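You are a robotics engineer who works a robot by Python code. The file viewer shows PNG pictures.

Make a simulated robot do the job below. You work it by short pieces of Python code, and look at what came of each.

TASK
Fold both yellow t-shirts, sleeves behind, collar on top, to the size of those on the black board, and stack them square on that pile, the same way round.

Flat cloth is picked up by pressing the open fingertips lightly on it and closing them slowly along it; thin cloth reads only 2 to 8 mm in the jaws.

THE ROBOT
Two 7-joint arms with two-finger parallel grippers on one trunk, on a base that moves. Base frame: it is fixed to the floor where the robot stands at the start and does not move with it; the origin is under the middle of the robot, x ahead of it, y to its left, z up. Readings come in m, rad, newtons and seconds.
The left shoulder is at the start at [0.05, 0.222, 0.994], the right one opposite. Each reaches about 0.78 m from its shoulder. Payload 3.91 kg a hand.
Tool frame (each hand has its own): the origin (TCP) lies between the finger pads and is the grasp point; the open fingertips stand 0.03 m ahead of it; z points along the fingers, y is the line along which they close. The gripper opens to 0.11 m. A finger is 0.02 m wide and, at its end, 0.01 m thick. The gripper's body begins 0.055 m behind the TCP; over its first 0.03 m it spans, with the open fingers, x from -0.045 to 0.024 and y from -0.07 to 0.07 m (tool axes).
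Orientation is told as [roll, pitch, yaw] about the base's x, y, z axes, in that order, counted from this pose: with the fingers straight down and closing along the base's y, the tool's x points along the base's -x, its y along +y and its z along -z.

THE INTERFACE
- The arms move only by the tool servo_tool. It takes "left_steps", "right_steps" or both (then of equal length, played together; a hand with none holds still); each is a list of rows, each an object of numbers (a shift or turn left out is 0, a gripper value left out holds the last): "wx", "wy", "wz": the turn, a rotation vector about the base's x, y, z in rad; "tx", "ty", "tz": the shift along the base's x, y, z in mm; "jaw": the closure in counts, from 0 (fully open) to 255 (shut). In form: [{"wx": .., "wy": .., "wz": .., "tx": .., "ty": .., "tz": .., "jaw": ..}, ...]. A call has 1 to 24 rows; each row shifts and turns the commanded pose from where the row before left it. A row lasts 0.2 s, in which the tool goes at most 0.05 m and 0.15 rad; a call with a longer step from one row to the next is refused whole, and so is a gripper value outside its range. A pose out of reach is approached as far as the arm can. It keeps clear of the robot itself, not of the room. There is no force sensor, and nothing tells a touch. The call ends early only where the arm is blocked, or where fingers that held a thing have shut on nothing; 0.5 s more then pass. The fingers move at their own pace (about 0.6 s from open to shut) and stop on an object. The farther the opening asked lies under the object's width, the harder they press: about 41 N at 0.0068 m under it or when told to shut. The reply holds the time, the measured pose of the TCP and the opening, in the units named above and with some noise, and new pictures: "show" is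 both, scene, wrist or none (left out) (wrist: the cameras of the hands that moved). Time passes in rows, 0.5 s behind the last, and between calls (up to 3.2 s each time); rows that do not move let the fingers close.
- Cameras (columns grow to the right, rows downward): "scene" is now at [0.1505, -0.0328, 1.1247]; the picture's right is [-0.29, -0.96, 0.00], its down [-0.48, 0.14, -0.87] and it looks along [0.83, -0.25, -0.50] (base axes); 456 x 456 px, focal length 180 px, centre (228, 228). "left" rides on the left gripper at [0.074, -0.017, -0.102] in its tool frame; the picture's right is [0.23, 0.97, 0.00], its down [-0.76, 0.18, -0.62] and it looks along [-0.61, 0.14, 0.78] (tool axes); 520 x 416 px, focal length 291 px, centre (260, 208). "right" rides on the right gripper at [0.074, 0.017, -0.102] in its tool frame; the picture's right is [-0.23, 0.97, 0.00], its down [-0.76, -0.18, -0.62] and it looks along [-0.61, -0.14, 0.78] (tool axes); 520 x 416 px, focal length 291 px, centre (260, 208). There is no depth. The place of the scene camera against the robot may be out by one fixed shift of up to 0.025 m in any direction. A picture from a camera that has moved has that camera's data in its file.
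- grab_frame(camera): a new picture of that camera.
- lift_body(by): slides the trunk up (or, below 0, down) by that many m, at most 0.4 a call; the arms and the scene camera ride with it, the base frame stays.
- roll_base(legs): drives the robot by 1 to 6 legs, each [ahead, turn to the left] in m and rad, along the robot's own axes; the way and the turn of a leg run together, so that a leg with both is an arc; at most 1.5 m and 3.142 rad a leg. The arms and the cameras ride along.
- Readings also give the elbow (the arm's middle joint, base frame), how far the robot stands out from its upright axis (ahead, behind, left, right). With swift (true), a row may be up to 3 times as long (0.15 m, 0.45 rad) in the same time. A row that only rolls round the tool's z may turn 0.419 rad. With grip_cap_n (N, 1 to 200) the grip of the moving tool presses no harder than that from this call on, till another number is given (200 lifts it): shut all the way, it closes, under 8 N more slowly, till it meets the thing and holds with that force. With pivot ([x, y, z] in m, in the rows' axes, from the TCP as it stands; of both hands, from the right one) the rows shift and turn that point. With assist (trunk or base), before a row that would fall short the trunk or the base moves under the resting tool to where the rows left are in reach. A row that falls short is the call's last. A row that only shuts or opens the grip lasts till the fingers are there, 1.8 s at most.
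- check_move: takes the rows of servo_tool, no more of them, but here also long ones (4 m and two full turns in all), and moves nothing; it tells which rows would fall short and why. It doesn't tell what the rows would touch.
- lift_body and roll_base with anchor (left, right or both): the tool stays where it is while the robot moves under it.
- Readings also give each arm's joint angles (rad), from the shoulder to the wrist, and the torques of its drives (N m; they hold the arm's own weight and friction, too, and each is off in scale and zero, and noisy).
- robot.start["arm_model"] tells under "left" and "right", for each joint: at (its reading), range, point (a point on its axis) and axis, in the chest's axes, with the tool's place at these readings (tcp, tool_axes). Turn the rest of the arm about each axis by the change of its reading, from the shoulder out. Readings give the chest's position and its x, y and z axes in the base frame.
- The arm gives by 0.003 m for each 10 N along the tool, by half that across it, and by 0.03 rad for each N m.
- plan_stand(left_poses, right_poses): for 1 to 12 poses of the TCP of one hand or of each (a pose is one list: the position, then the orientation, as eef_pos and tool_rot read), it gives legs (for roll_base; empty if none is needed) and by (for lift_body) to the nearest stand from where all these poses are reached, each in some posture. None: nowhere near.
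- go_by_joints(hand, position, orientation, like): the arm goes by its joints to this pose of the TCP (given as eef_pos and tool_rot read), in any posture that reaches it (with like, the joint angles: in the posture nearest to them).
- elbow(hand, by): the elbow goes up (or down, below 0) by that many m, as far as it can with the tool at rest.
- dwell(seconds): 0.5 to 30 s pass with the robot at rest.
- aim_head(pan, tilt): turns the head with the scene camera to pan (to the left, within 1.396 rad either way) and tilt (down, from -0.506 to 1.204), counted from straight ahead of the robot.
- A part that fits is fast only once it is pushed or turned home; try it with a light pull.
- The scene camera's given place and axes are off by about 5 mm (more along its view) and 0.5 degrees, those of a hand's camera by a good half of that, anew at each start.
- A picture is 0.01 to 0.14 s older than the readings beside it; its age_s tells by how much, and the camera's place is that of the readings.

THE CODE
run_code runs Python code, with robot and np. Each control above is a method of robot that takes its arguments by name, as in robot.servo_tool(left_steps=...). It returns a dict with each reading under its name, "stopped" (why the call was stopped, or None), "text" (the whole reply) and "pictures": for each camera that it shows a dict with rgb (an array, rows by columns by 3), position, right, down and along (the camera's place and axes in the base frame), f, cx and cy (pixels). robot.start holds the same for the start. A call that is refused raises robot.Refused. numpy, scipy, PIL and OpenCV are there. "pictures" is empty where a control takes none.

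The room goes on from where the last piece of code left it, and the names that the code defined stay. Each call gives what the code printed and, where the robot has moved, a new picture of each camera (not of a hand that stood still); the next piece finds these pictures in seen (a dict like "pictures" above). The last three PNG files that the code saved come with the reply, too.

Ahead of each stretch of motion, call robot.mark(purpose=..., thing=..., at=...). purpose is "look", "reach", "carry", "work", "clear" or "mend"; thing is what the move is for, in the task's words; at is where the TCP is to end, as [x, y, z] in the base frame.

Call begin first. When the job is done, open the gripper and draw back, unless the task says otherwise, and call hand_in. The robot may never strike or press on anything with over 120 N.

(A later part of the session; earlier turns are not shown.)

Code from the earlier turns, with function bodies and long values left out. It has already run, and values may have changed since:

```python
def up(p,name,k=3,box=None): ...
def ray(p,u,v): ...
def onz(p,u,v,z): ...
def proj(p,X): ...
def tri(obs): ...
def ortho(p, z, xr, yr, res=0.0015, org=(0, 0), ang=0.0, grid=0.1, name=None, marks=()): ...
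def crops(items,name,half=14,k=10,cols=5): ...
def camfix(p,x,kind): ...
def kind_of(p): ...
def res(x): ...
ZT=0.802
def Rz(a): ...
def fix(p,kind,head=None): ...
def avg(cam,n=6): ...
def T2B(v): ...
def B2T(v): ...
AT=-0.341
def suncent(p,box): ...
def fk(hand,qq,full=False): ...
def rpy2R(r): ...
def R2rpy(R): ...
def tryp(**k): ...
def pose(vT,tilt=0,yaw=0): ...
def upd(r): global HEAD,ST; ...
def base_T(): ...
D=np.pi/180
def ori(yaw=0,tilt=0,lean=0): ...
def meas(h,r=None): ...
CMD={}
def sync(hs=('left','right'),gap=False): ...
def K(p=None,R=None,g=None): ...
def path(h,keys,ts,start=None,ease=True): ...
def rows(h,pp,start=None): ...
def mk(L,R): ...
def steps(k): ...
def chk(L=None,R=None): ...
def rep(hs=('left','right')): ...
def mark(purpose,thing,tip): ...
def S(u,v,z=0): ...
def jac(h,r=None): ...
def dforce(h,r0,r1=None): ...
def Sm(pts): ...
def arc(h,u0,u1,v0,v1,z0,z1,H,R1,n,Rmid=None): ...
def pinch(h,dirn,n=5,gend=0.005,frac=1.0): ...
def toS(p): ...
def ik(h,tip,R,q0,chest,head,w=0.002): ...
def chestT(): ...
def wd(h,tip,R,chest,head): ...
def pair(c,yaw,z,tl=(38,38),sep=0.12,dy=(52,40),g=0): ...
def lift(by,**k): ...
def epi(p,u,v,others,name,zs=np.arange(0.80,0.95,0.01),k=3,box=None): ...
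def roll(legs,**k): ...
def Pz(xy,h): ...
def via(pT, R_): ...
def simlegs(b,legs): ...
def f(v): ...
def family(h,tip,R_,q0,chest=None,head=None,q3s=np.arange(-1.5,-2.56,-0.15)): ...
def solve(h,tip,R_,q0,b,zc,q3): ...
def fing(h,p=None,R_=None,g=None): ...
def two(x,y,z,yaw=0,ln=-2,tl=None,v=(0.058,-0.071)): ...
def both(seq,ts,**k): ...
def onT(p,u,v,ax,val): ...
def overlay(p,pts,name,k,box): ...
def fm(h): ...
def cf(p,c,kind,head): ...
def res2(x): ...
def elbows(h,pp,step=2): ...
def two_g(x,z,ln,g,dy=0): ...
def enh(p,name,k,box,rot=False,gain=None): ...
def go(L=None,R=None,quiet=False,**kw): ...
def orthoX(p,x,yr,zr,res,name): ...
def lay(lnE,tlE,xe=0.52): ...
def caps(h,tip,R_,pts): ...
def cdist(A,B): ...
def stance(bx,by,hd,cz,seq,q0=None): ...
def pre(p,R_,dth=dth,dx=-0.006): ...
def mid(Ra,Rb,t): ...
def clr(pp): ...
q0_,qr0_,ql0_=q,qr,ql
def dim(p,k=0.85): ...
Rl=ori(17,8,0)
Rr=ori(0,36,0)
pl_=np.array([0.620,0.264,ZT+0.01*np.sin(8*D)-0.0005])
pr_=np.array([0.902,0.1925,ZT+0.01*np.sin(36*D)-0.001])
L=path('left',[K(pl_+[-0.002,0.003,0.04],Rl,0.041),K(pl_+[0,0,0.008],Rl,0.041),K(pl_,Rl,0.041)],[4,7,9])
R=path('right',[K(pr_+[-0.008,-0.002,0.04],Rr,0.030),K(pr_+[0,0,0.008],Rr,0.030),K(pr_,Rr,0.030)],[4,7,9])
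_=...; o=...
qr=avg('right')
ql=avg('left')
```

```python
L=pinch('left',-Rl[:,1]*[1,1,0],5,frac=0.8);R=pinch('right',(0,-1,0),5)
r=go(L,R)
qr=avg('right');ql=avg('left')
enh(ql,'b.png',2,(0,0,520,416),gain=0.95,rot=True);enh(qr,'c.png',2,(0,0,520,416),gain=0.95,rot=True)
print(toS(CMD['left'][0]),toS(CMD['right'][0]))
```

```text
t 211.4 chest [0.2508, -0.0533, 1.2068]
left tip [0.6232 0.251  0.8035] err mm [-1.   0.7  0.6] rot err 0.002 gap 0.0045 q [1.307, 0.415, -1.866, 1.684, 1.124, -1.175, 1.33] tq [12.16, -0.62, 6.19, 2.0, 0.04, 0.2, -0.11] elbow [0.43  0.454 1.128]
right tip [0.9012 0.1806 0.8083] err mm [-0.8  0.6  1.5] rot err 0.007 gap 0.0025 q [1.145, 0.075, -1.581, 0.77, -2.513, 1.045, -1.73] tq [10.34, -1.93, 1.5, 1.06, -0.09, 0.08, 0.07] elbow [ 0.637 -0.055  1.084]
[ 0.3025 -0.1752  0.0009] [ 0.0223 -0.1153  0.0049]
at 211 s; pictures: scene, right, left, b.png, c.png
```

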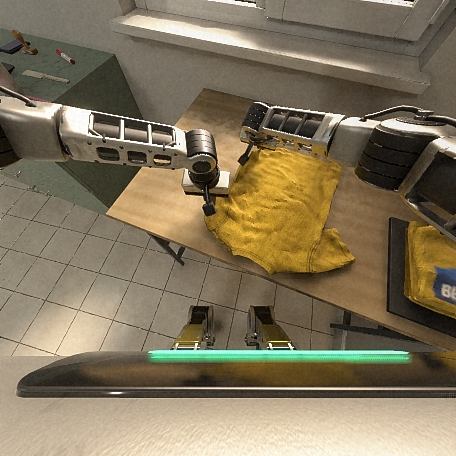

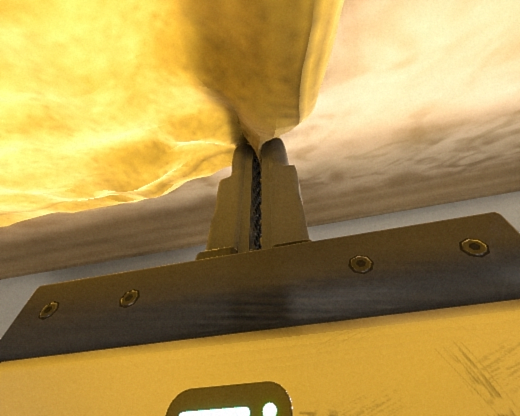

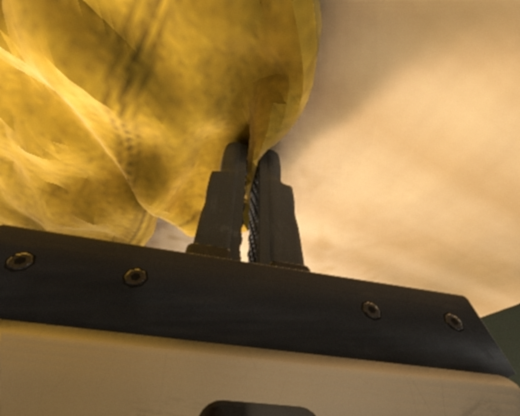

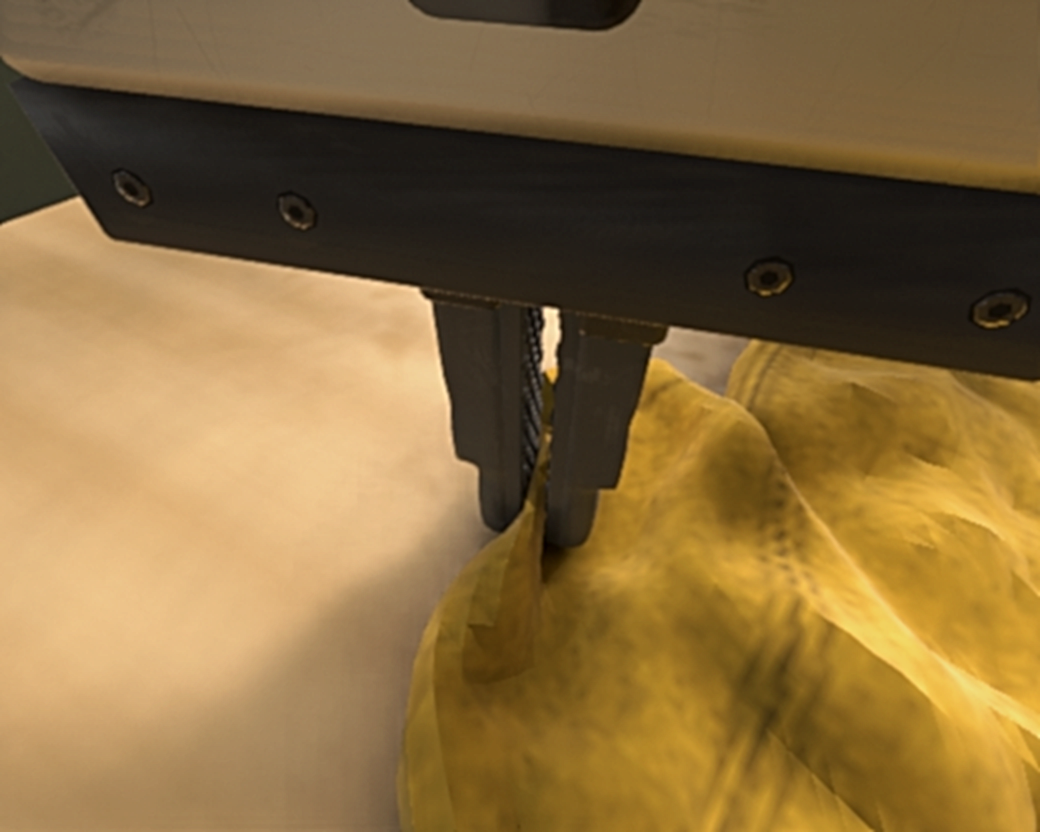

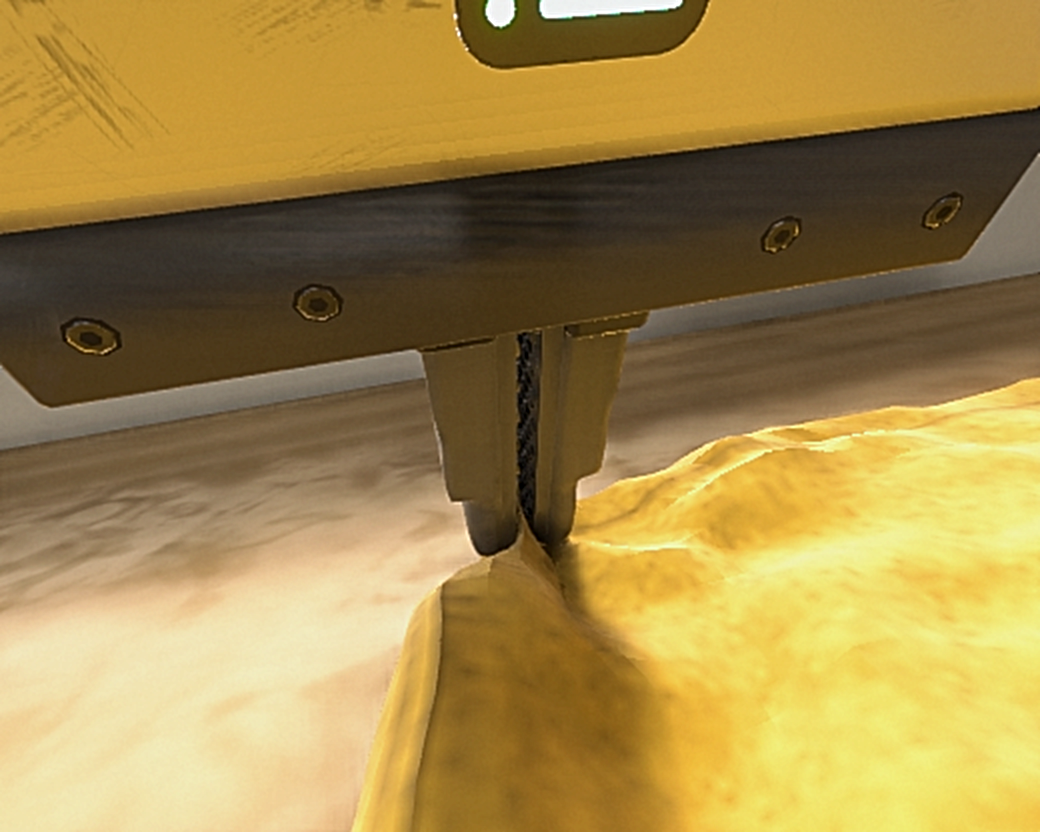

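```python
L=arc('left',0.3025,0.328,-0.1752,0.010,0.001,0.024,0.088,ori(-30,8,20),14)
R=arc('right',0.0223,0.0223,-0.1153,-0.066,0.005,0.020,0.018,ori(0,36,36),14)
print(clr(L),clr(R),steps(mk(L,R)))
mark('work','second yellow t-shirt: fold the left side behind',L[-1][0])
r=go(L,R)
q=avg('scene',8);qr=avg('right');ql=avg('left')
def guide(vs=(-0.09,0.09)): return [S(u,v)[:2] for u in np.arange(0,0.45,0.044) for v in vs]
_=ortho(q,ZT+0.01,(0.42,1.0),(-0.22,0.34),0.0006,ang=AT,grid=0.05,name='a.png',marks=guide())
enh(ql,'b.png',2,(0,0,520,416),gain=0.95,rot=True);enh(qr,'c.png',2,(0,0,520,416),gain=0.95,rot=True)
```

```text
76 23 {'left_steps': (np.float64(27.1), np.float64(0.079), 14), 'right_steps': (np.float64(8.4), np.float64(0.056), 14)}
t 214.7 chest [0.2512, -0.0534, 1.2069]
left tip [0.5916 0.0663 0.8256] err mm [-0.3  0.1 -0.4] rot err 0.001 gap 0.0045 q [1.382, -0.236, -2.028, 1.632, 1.051, -1.421, 1.105] tq [10.52, -0.99, 6.46, 1.8, -0.2, -0.17, -0.12] elbow [0.509 0.281 1.145]
right tip [0.8997 0.1311 0.8223] err mm [-0.4  0.3  0.3] rot err 0.004 gap 0.0022 q [0.953, 0.585, -1.398, 1.306, -2.688, 0.564, -1.37] tq [9.85, 0.81, 3.37, 2.49, -0.14, -0.68, 0.06] elbow [ 0.637 -0.212  1.06 ]
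at 217 s; pictures: scene, right, left, a.png, b.png, c.png
```

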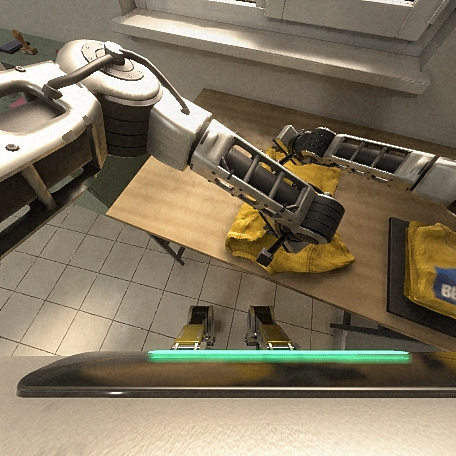

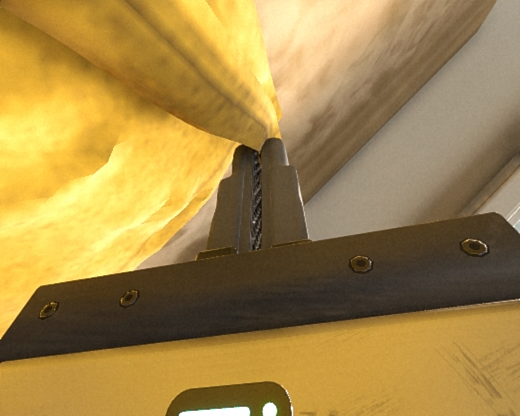

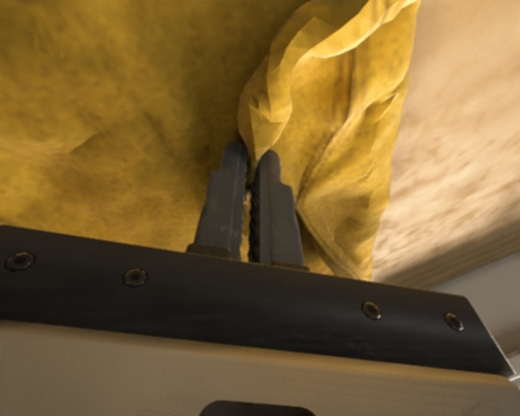

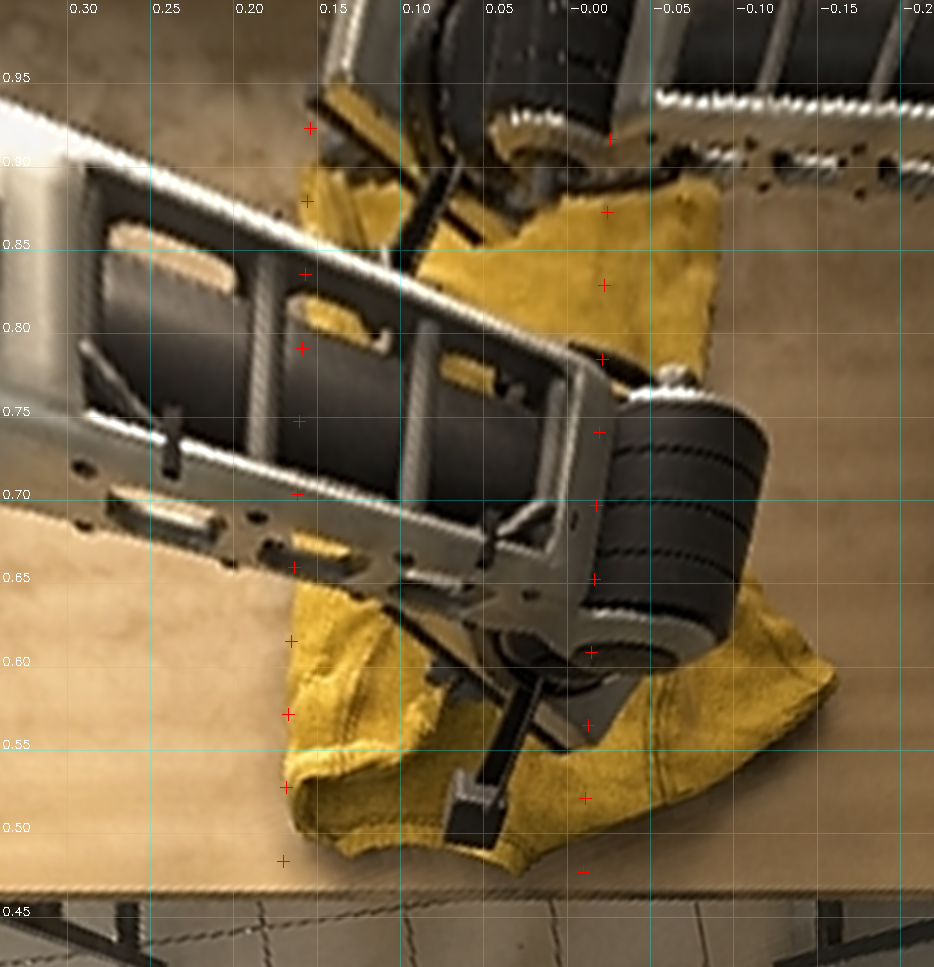

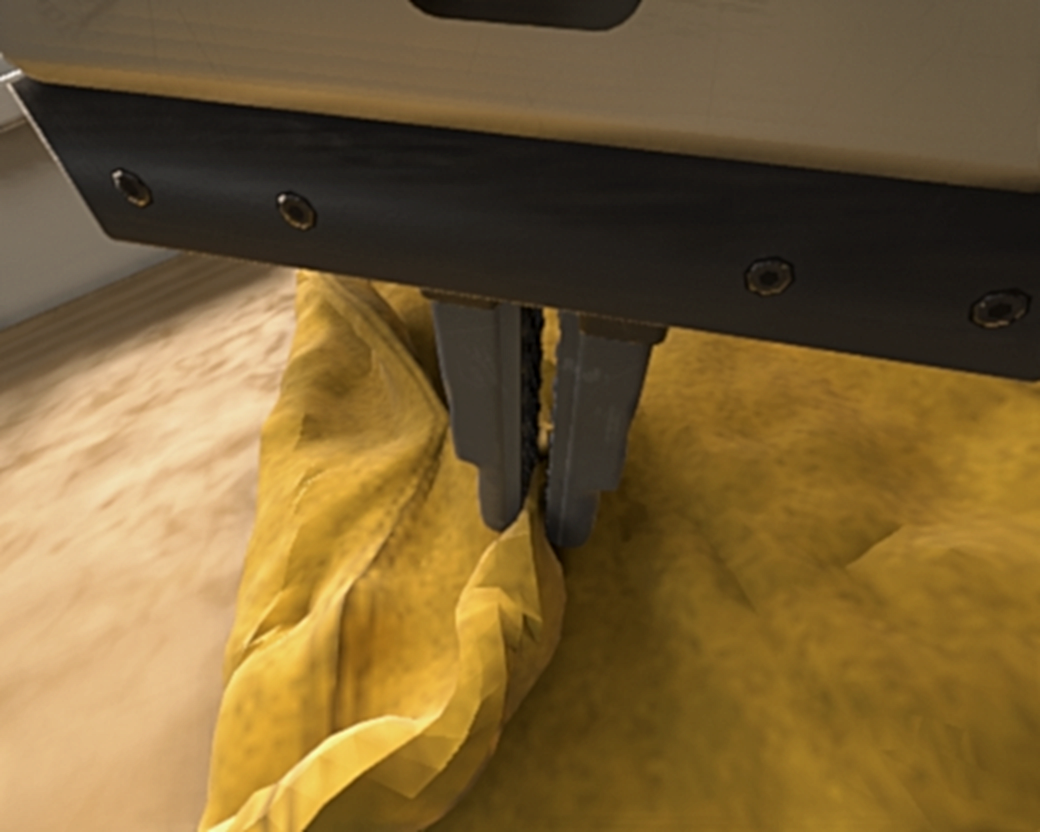

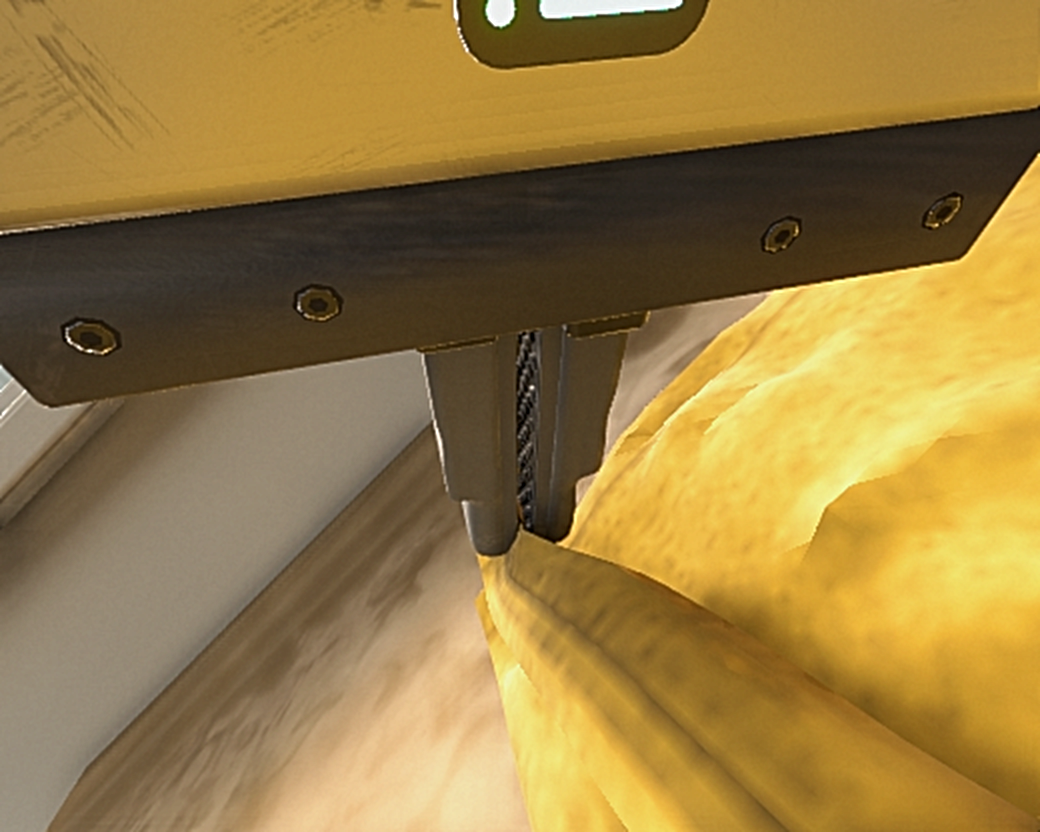

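```python
rep()
q=avg('scene',8);qr=avg('right');ql=avg('left')
_=ortho(dim(ql,1.0),ZT+0.012,(0.50,0.92),(0.0,0.24),0.0005,ang=AT,grid=0.02,name='a.png',marks=guide())
_=ortho(dim(qr),ZT+0.010,(0.78,0.96),(0.02,0.22),0.0003,ang=AT,grid=0.02,name='b.png',marks=guide())
overlay(ql,[S(u,-0.09,0.008) for u in np.arange(0,0.45,0.04)]+[S(u,-0.0,0.008) for u in np.arange(0,0.45,0.04)],'c.png',2,(0,0,520,416))
```

```text
left tip [0.5916 0.0663 0.8256] err mm [-0.3  0.1 -0.4] rot err 0.001 gap 0.0045 q [1.382, -0.236, -2.028, 1.632, 1.051, -1.421, 1.105] tq [10.52, -0.99, 6.46, 1.8, -0.2, -0.17, -0.12] elbow [0.509 0.281 1.145]
right tip [0.8997 0.1311 0.8223] err mm [-0.4  0.3  0.3] rot err 0.004 gap 0.0022 q [0.953, 0.585, -1.398, 1.306, -2.688, 0.564, -1.37] tq [9.85, 0.81, 3.37, 2.49, -0.14, -0.68, 0.06] elbow [ 0.637 -0.212  1.06 ]
at 220 s; pictures: a.png, b.png, c.png
```

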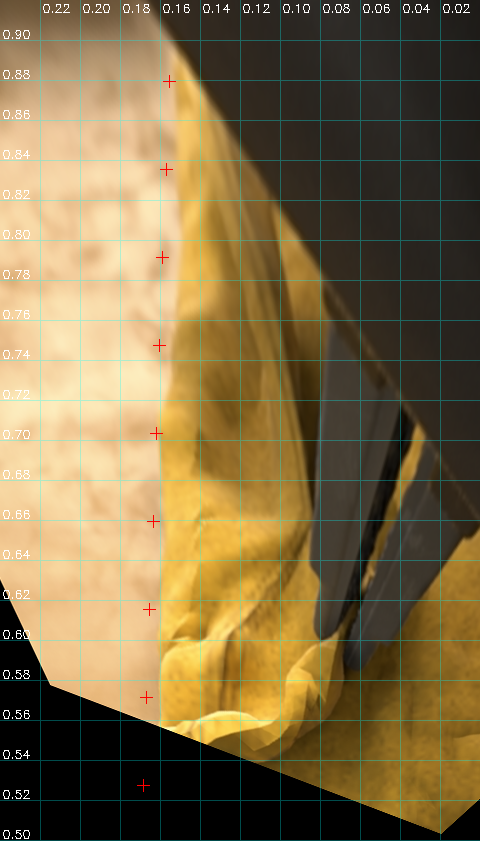

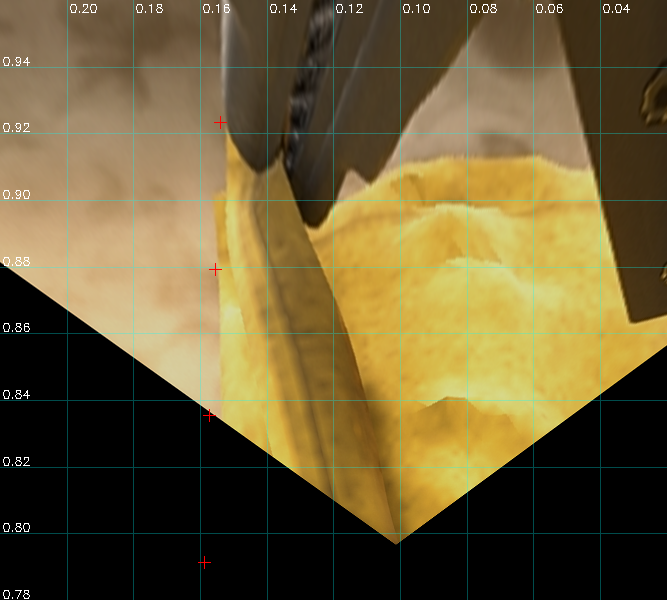

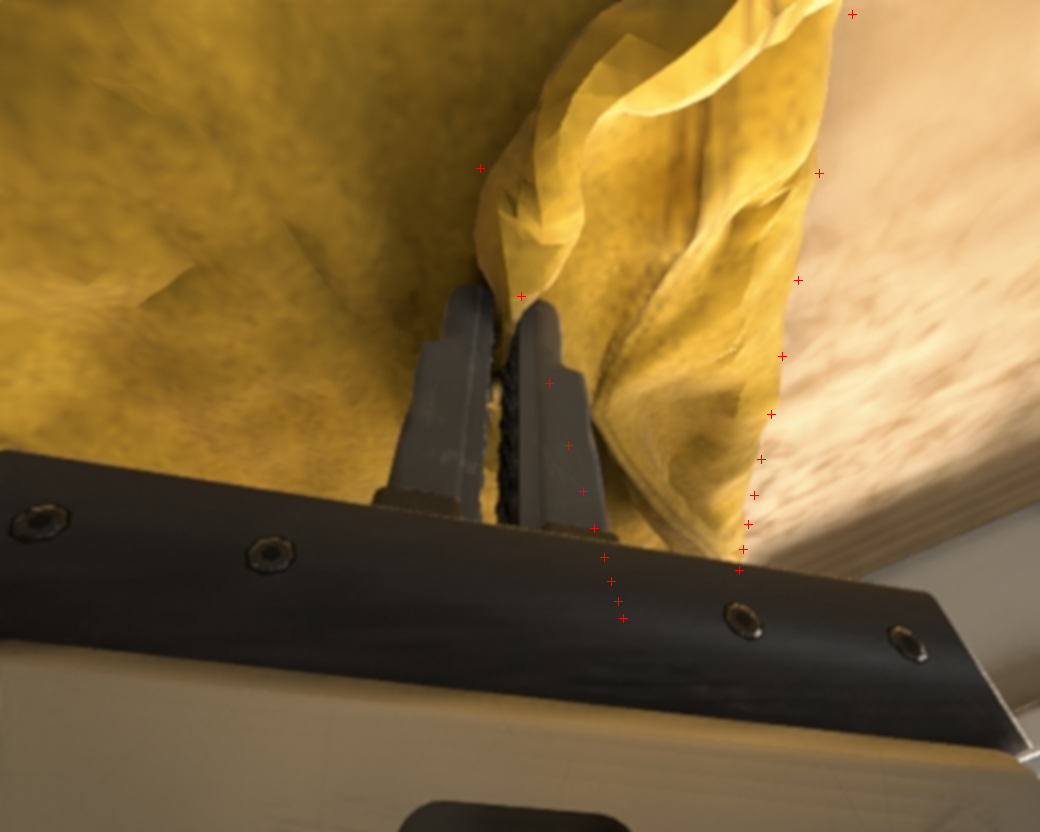

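```python
a=CMD['left'];b=CMD['right']
dl=np.array([-0.42,-0.907,0])
def atz(p,z): return np.r_[p[:2],ZT+z]
L=path('left',[K(atz(a[0]+0.002*dl,0.019),ori(-30,8,18),0),K(atz(a[0]+0.006*dl,0.017),ori(-30,8,13),0.02),K(atz(a[0]+0.025*dl,0.0135),ori(-28,6,4),0.02),K(atz(a[0]+0.055*dl,0.014),ori(-26,6,0),0.02),K(atz(a[0]+0.066*dl,0.035),ori(-24,8,0),0.02),K(atz(a[0]+0.055*dl+[0,0.02,0],0.085),ori(-16,12,0),0.025)],[2,4,7,10,12,15])
R=path('right',[K(S(0.0223,-0.058,0.020),ori(0,36,36),0),K(S(0.0223,-0.055,0.0225),ori(0,36,30),0.02),K(S(0.0223,-0.040,0.019),ori(0,36,16),0.02),K(S(0.0223,-0.016,0.017),ori(0,36,8),0.02),K(S(0.03,-0.004,0.036),ori(0,35,6),0.02),K(S(0.06,0.0,0.08),ori(0,30,4),0.025)],[2,4,7,10,12,15])
for h,pp in (('left',L),('right',R)):
    print(h,[tuple(int(1000*(min(c[2] for c in f_)-ZT)) for f_ in fing(h,p_,R_,max(g,0.003))) for p_,R_,g in pp])
print(clr(L),clr(R),steps(mk(L,R)))
mark('work','second yellow t-shirt: stroke the left flap flat',L[9][0])
r=go(L,R)
q=avg('scene',8);qr=avg('right');ql=avg('left')
_=ortho(q,ZT+0.01,(0.42,1.0),(-0.22,0.34),0.0006,ang=AT,grid=0.05,name='a.png',marks=guide())
enh(ql,'b.png',2,(0,0,520,416),gain=0.95,rot=True);enh(qr,'c.png',2,(0,0,520,416),gain=0.95,rot=True)
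```

```text
left [(20, 16), (18, 14), (17, 12), (17, 11), (16, 10), (14, 10), (13, 11), (12, 11), (12, 12), (12, 12), (20, 20), (33, 33), (50, 50), (70, 70), (82, 82)]
right [(16, 8), (16, 8), (19, 8), (22, 7), (20, 7), (18, 7), (16, 7), (14, 7), (13, 8), (12, 8), (19, 15), (31, 28), (46, 43), (64, 61), (75, 73)]
74 23 {'left_steps': (np.float64(23.8), np.float64(0.063), 15), 'right_steps': (np.float64(21.4), np.float64(0.091), 15)}
t 223.4 chest [0.2513, -0.0535, 1.2065]
left tip [0.5683 0.0367 0.8876] err mm [-0.4  0.4  0.6] rot err 0.003 gap 0.0238 q [1.4, -0.056, -1.794, 1.85, 1.136, -1.358, 1.319] tq [11.25, -1.52, 7.0, 1.55, 0.0, 0.01, -0.18] elbow [0.501 0.334 1.151]
right tip [0.86   0.0663 0.882 ] err mm [-0.   0.1  0. ] rot err 0.003 gap 0.0246 q [1.227, 0.646, -1.525, 1.576, -2.368, 1.251, -1.67] tq [9.92, -0.33, 3.74, 1.63, -0.33, -0.14, 0.08] elbow [ 0.663 -0.218  1.123]
at 223 s; pictures: scene, right, left, a.png, b.png, c.png
```

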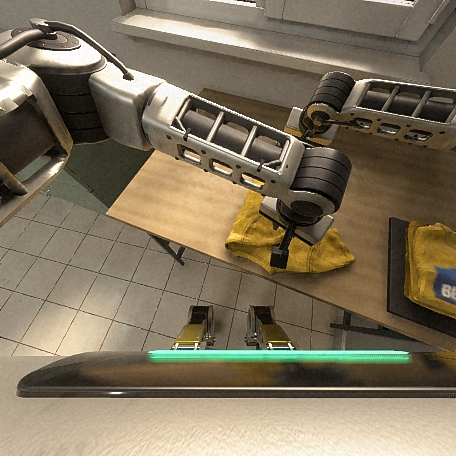

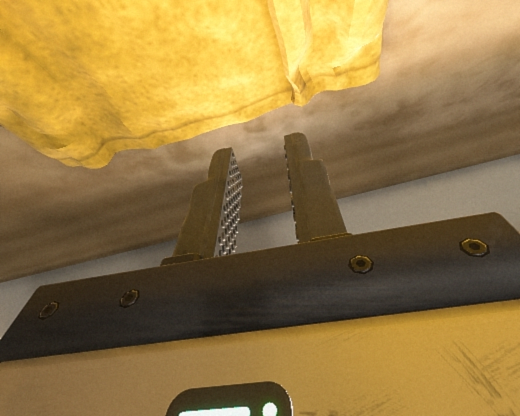

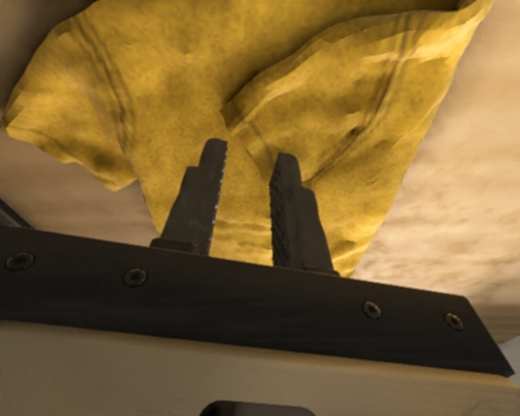

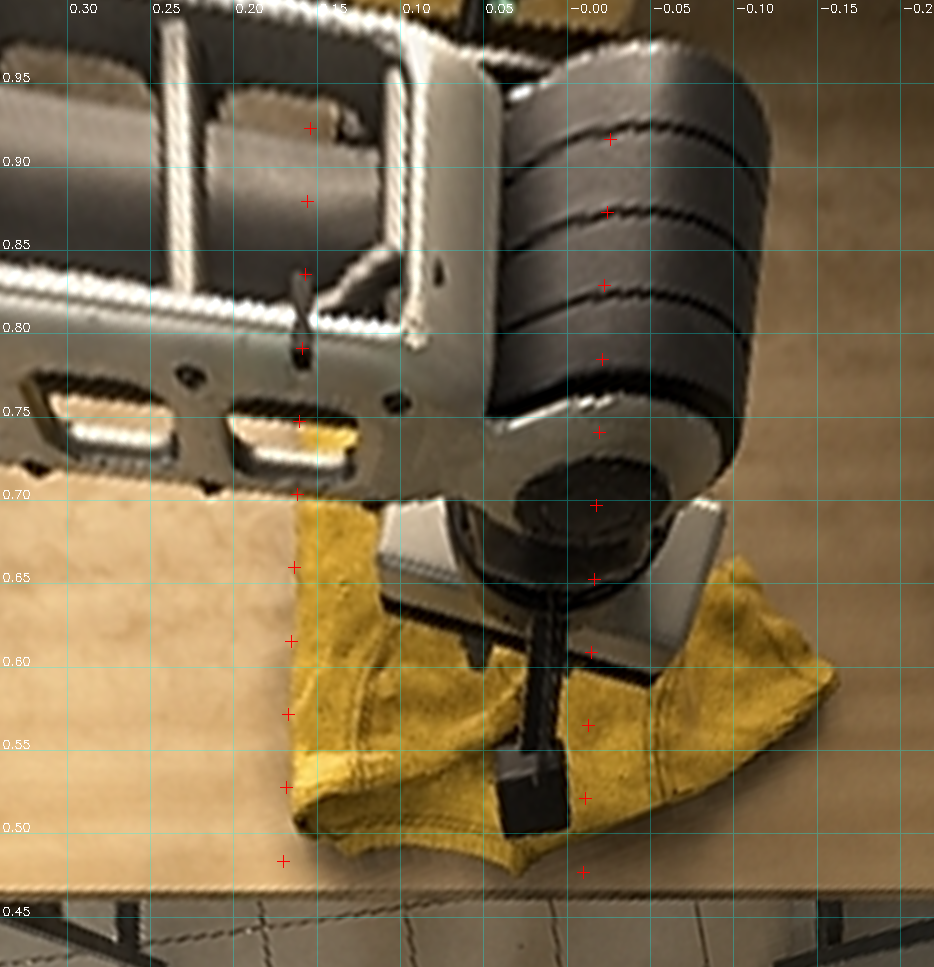

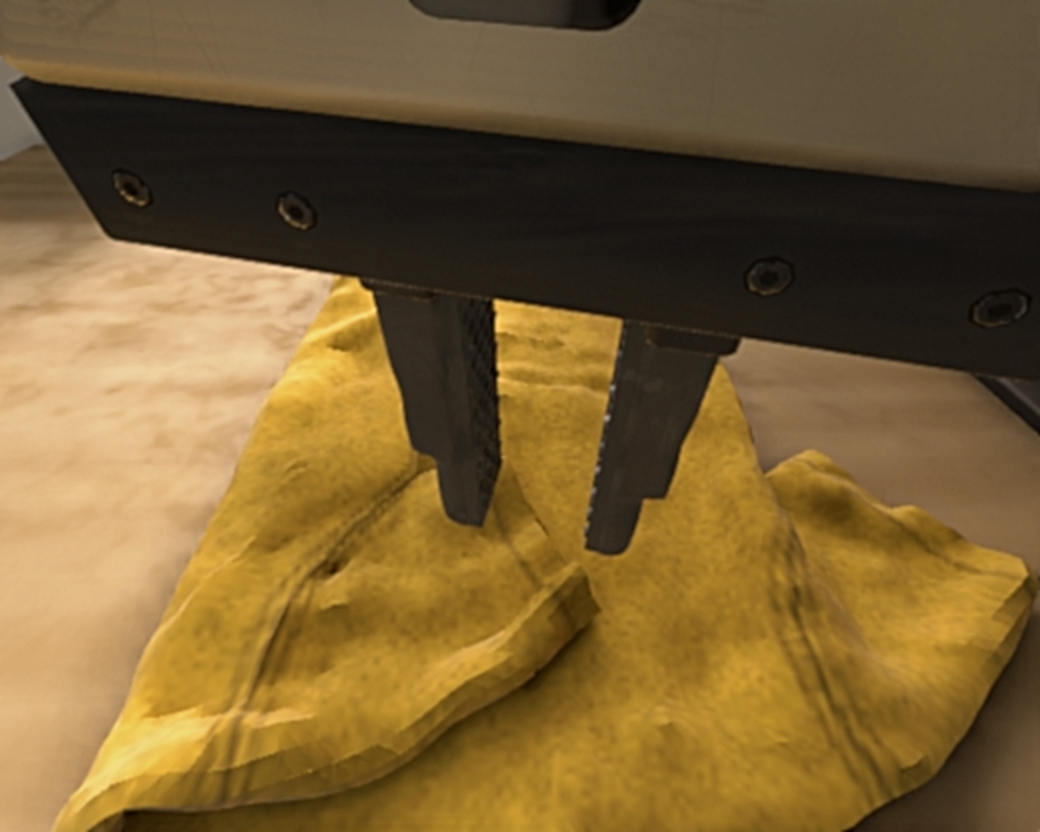

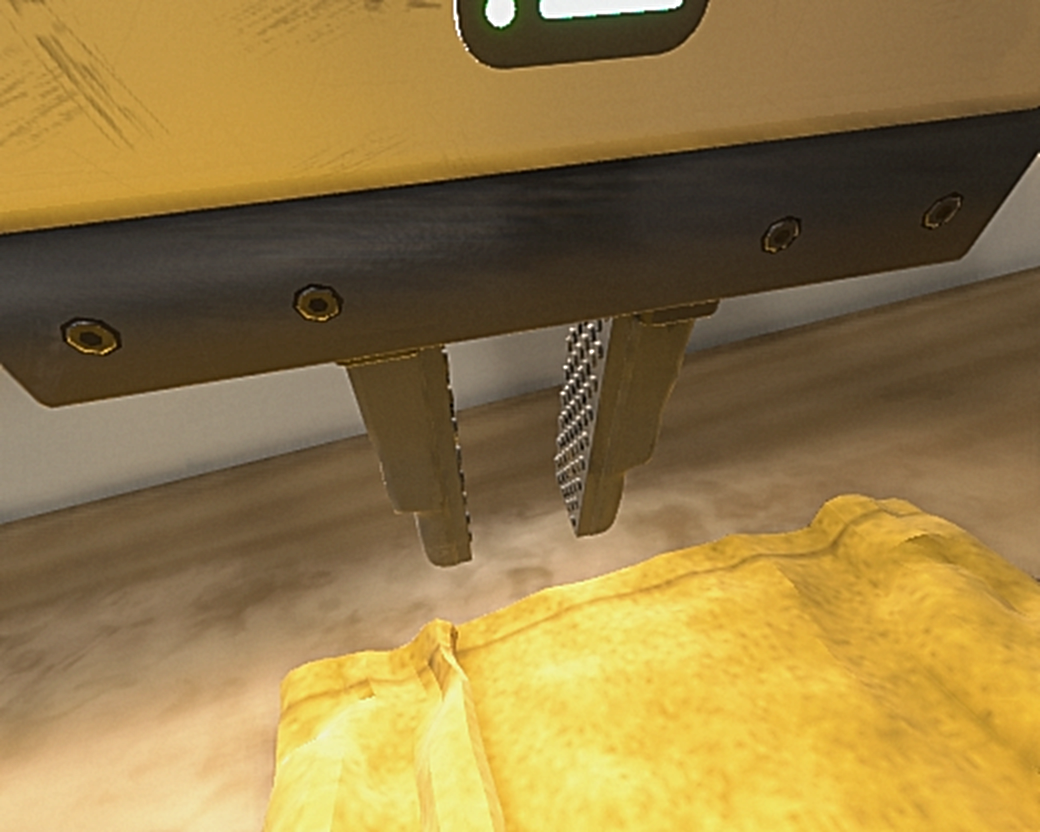

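```python
ql1_,qr1_,q1_=ql,qr,q
_=ortho(dim(ql,1.15) if False else ql,ZT+0.010,(0.50,0.92),(-0.2,0.22),0.0005,ang=AT,grid=0.05,name='a.png',marks=guide())
_=ortho(dim(qr),ZT+0.010,(0.78,0.96),(-0.13,0.19),0.00035,ang=AT,grid=0.02,name='b.png',marks=guide())
for yawL,sg in ((0,1),(-180,-1)):
  for yawR,sr in ((0,1),(-180,-1)):
    seq=[(((0.89,-0.075,ZT),ori(yawL,33*sg,0)),((0.595,-0.115,ZT),ori(yawR-25,0,0))),
         (((0.89,-0.04,ZT+0.04),ori(yawL,33*sg,-18*sg)),((0.595,-0.01,ZT+0.09),ori(yawR,0,-10*sr))),
         (((0.89,0.0,ZT+0.02),ori(yawL,33*sg,-35*sg)),((0.595,0.09,ZT+0.02),ori(yawR+25,0,-20*sr)))]
    for bx,hd in [(0.255,-14),(0.25,-20),(0.24,-27)]:
        q0={'left':np.array(ST['left_joint angles']),'right':np.array(ST['right_joint angles'])}
        if yawL: q0['left']=q0['left']+[0,0,0,0,0,0,-3.1]
        if yawR: q0['right']=np.array([1.4,0.5,-1.8,1.9,-1.2,1.3,1.9])
        o,qq=stance(bx,0.032,hd,1.206,seq,q0);print(yawL,yawR,bx,hd,o,np.round(qq['left'],1),np.round(qq['right'],1))
```

```text
0 0 0.255 -14 [(0.0, 0.56, 0.73, 0.0, 0.4, 1.78, 0.063, -0.36), (0.0, 0.5, 1.21, 0.0, 0.42, 1.67, 0.054, -0.25), (0.0, 0.49, 1.29, 0.001, 0.5, 1.22, 0.038, -0.12)] [ 1.1  0.6 -1.7  1.3  0.7 -0.4  1.6] [ 0.9 -0.4 -1.6  1.2 -2.4  1.8 -2.2]
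0 0 0.25 -20 [(0.0, 0.54, 0.91, 0.0, 0.42, 1.66, 0.069, -0.35), (0.0, 0.49, 1.33, 0.0, 0.45, 1.55, 0.059, -0.24), (0.0, 0.48, 1.39, 0.022, 0.52, 1.27, 0.068, -0.14)] [ 1.1  0.7 -1.6  1.4  0.6 -0.4  1.8] [ 0.9 -0.4 -1.6  1.3 -2.5  1.8 -2.3]
0 0 0.24 -27 [(0.0, 0.53, 1.06, 0.0, 0.46, 1.5, 0.069, -0.33), (0.0, 0.47, 1.43, 0.0, 0.47, 1.39, 0.062, -0.23), (0.0, 0.46, 1.47, 0.047, 0.54, 1.32, 0.074, -0.16)] [ 1.1  0.9 -1.6  1.5  0.5 -0.4  1.9] [ 0.8 -0.4 -1.6  1.3 -2.6  1.7 -2.4]
0 -180 0.255 -14 [(0.0, 0.56, 0.73, 0.0, 0.4, 1.78, 0.058, -0.35), (0.0, 0.5, 1.21, 0.0, 0.42, 1.67, 0.01, -0.24), (0.0, 0.49, 1.29, 0.001, 0.5, 1.22, 0.022, -0.12)] [ 1.1  0.6 -1.7  1.3  0.7 -0.4  1.6] [ 0.9 -0.4 -1.6  1.2 -2.4  1.8  0.9]
0 -180 0.25 -20 [(0.0, 0.54, 0.91, 0.0, 0.42, 1.66, 0.058, -0.34), (0.0, 0.49, 1.33, 0.0, 0.45, 1.55, 0.012, -0.24), (0.0, 0.48, 1.39, 0.022, 0.52, 1.27, 0.027, -0.14)] [ 1.1  0.7 -1.6  1.4  0.6 -0.4  1.8] [ 0.9 -0.4 -1.6  1.3 -2.5  1.8  0.8]
0 -180 0.24 -27 [(0.0, 0.53, 1.06, 0.0, 0.46, 1.5, 0.058, -0.32), (0.0, 0.47, 1.43, 0.0, 0.47, 1.39, 0.014, -0.22), (0.0, 0.46, 1.47, 0.047, 0.54, 1.32, 0.031, -0.16)] [ 1.1  0.9 -1.6  1.5  0.5 -0.4  1.9] [ 0.8 -0.4 -1.6  1.3 -2.6  1.7  0.7]
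-180 0 0.255 -14 [(0.0, 0.56, 0.73, 0.0, 0.4, 1.78, 0.063, -0.36), (0.0, 0.5, 1.21, 0.0, 0.42, 1.67, 0.054, -0.25), (0.0, 0.49, 1.29, 0.001, 0.5, 1.22, 0.039, -0.12)] [ 1.1  0.6 -1.7  1.3  0.7 -0.4 -1.5] [ 0.9 -0.4 -1.6  1.2 -2.4  1.8 -2.2]
-180 0 0.25 -20 [(0.0, 0.54, 0.91, 0.0, 0.42, 1.66, 0.07, -0.35), (0.0, 0.49, 1.33, 0.0, 0.45, 1.55, 0.059, -0.24), (0.0, 0.48, 1.39, 0.022, 0.52, 1.27, 0.068, -0.14)] [ 1.1  0.7 -1.7  1.4  0.6 -0.4 -1.4] [ 0.9 -0.4 -1.6  1.3 -2.5  1.8 -2.3]
-180 0 0.24 -27 [(0.0, 0.53, 1.06, 0.0, 0.46, 1.5, 0.073, -0.33), (0.0, 0.47, 1.43, 0.0, 0.47, 1.39, 0.062, -0.23), (0.0, 0.46, 1.47, 0.047, 0.54, 1.32, 0.074, -0.16)] [ 1.1  0.9 -1.6  1.5  0.5 -0.4 -1.3] [ 0.8 -0.4 -1.6  1.3 -2.6  1.7 -2.4]
-180 -180 0.255 -14 [(0.0, 0.56, 0.73, 0.0, 0.4, 1.78, 0.058, -0.35), (0.0, 0.5, 1.21, 0.0, 0.42, 1.67, 0.01, -0.24), (0.0, 0.49, 1.29, 0.001, 0.5, 1.22, 0.022, -0.12)] [ 1.1  0.6 -1.7  1.3  0.7 -0.4 -1.5] [ 0.9 -0.4 -1.6  1.2 -2.4  1.8  0.9]
-180 -180 0.25 -20 [(0.0, 0.54, 0.91, 0.0, 0.42, 1.66, 0.058, -0.34), (0.0, 0.49, 1.33, 0.0, 0.45, 1.55, 0.012, -0.24), (0.0, 0.48, 1.39, 0.022, 0.52, 1.27, 0.027, -0.14)] [ 1.1  0.7 -1.7  1.4  0.6 -0.4 -1.4] [ 0.9 -0.4 -1.6  1.3 -2.5  1.8  0.8]
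-180 -180 0.24 -27 [(0.0, 0.53, 1.06, 0.0, 0.46, 1.5, 0.058, -0.32), (0.0, 0.47, 1.43, 0.0, 0.47, 1.39, 0.014, -0.22), (0.0, 0.46, 1.47, 0.047, 0.54, 1.32, 0.031, -0.16)] [ 1.1  0.9 -1.6  1.5  0.5 -0.4 -1.3] [ 0.8 -0.4 -1.6  1.3 -2.6  1.7  0.7]
at 223 s; pictures: a.png, b.png
```

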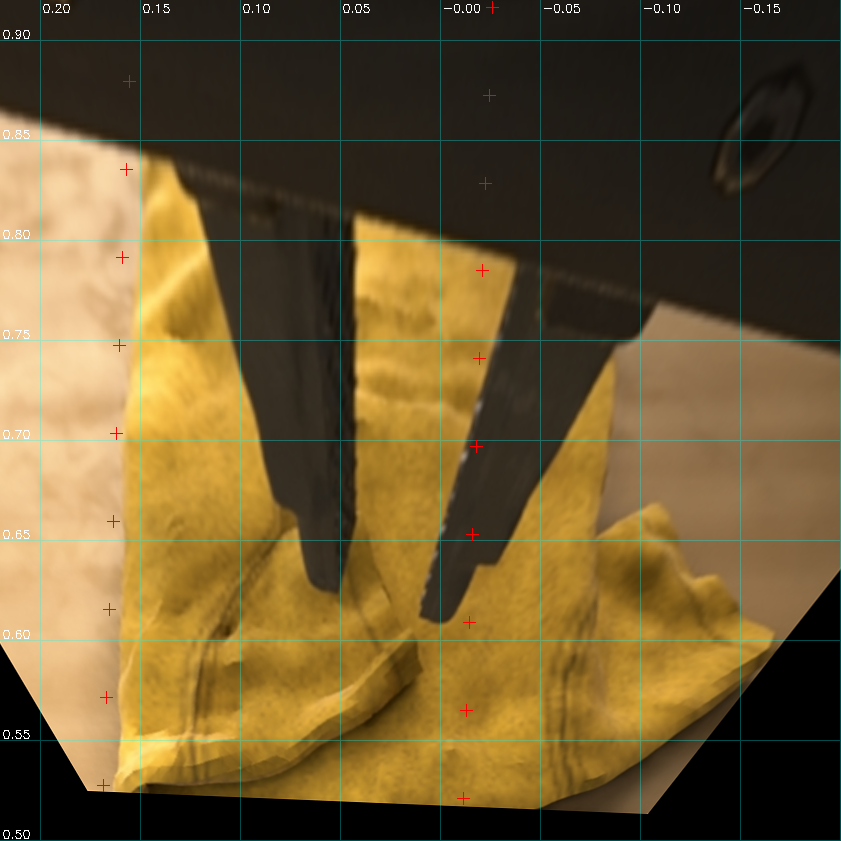

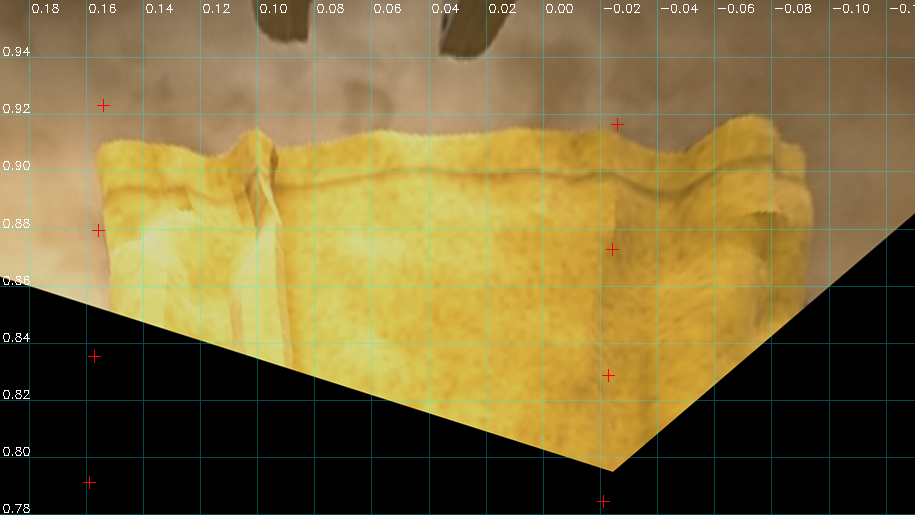

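```python
bx,by,hd=base_T();dth=-17*D-hd
pl=pre((0.825,-0.055,0.90),ori(0,32,0),dth,0.0);pr=pre((0.572,-0.125,0.905),ori(-22,10,0),dth,0.0)
print(pl[0],pr[0])
L=path('left',[K((0.60,0.22,0.90),ori(10,18,0),0.03),K(pl[0],pl[1],0.036)],[7,15])
R=path('right',[K((0.78,0.02,0.90),ori(4,22,2),0.03),K(pr[0],pr[1],0.036)],[7,15])
o,_=stance(bx,by,hd/D,1.2065,[((l[0],l[1]),(r_[0],r_[1])) for l,r_ in zip(L,R)],{h:np.array(ST[h+'_joint angles']) for h in CMD})
print([x[6] for x in o],[x[7] for x in o]);chk(L,R);print(clr(L),clr(R))
```

```text
[0.7521 0.3244 0.9   ] [0.5993 0.111  0.905 ]
[0.096, 0.096, 0.089, 0.087, 0.094, 0.105, 0.115, 0.111, 0.09, 0.071, 0.061, 0.064, 0.047, 0.045, 0.051] [-0.22, -0.23, -0.24, -0.26, -0.26, -0.27, -0.27, -0.27, -0.27, -0.26, -0.24, -0.22, -0.2, -0.18, -0.17]
{'left_steps': (np.float64(31.5), np.float64(0.086), 15), 'right_steps': (np.float64(30.9), np.float64(0.048), 15)}
every row is in reach
140 130
at 223 s; pictures: scene
```

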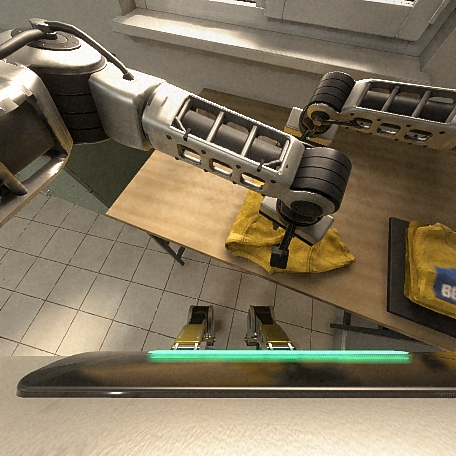

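```python
mark('reach','second yellow t-shirt: right sleeve and hem corner',(0.572,-0.125,0.905))
r=go(L,R)
e=B2T(ST['right_elbow']);c0=np.array([bx,by,0]);print('elbow after',Rz(dth)@(e-c0)+c0)
assert (Rz(dth)@(e-c0)+c0)[1]>-0.45
qr2_=avg('right');ql2_=avg('left')
r=roll([[0.0,dth]])
q=avg('scene',8);qr=avg('right');ql=avg('left')
_=ortho(dim(qr,0.95),ZT+0.008,(0.50,0.72),(-0.2,0.02),0.0003,ang=AT,grid=0.02,name='a.png',marks=guide())
_=ortho(dim(ql,1.0),ZT+0.010,(0.78,0.96),(-0.14,0.06),0.0003,ang=AT,grid=0.02,name='b.png',marks=guide())
enh(ql,'c.png',2,(0,0,520,300),rot=True)
```

```text
t 226.8 chest [0.2512, -0.0534, 1.2063]
left tip [0.7514 0.3238 0.8999] err mm [-0.6 -0.6 -0.1] rot err 0.005 gap 0.0358 q [1.442, 0.33, -1.789, 1.485, 0.892, -1.295, 1.642] tq [15.54, 0.22, 7.02, 1.32, -0.48, 0.01, -0.08] elbow [0.454 0.437 1.165]
right tip [0.5988 0.1108 0.9049] err mm [-0.5 -0.2 -0.1] rot err 0.005 gap 0.0336 q [1.225, 0.476, -1.539, 2.117, -2.073, 1.646, -1.442] tq [7.86, -0.82, 3.32, 1.92, 0.02, -0.15, 0.03] elbow [ 0.667 -0.169  1.114]
elbow after [ 0.4487 -0.385   1.114 ]
None [] [ 0.2532  0.0331 -0.304 ] [0.58, 0.29, 0.37, 0.4]
left moved [  71.7 -377.8   -0.3] 0.0358
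right moved [ -28.2 -234.2    0.1] 0.0336
at 229 s; pictures: scene, right, left, a.png, b.png, c.png
```

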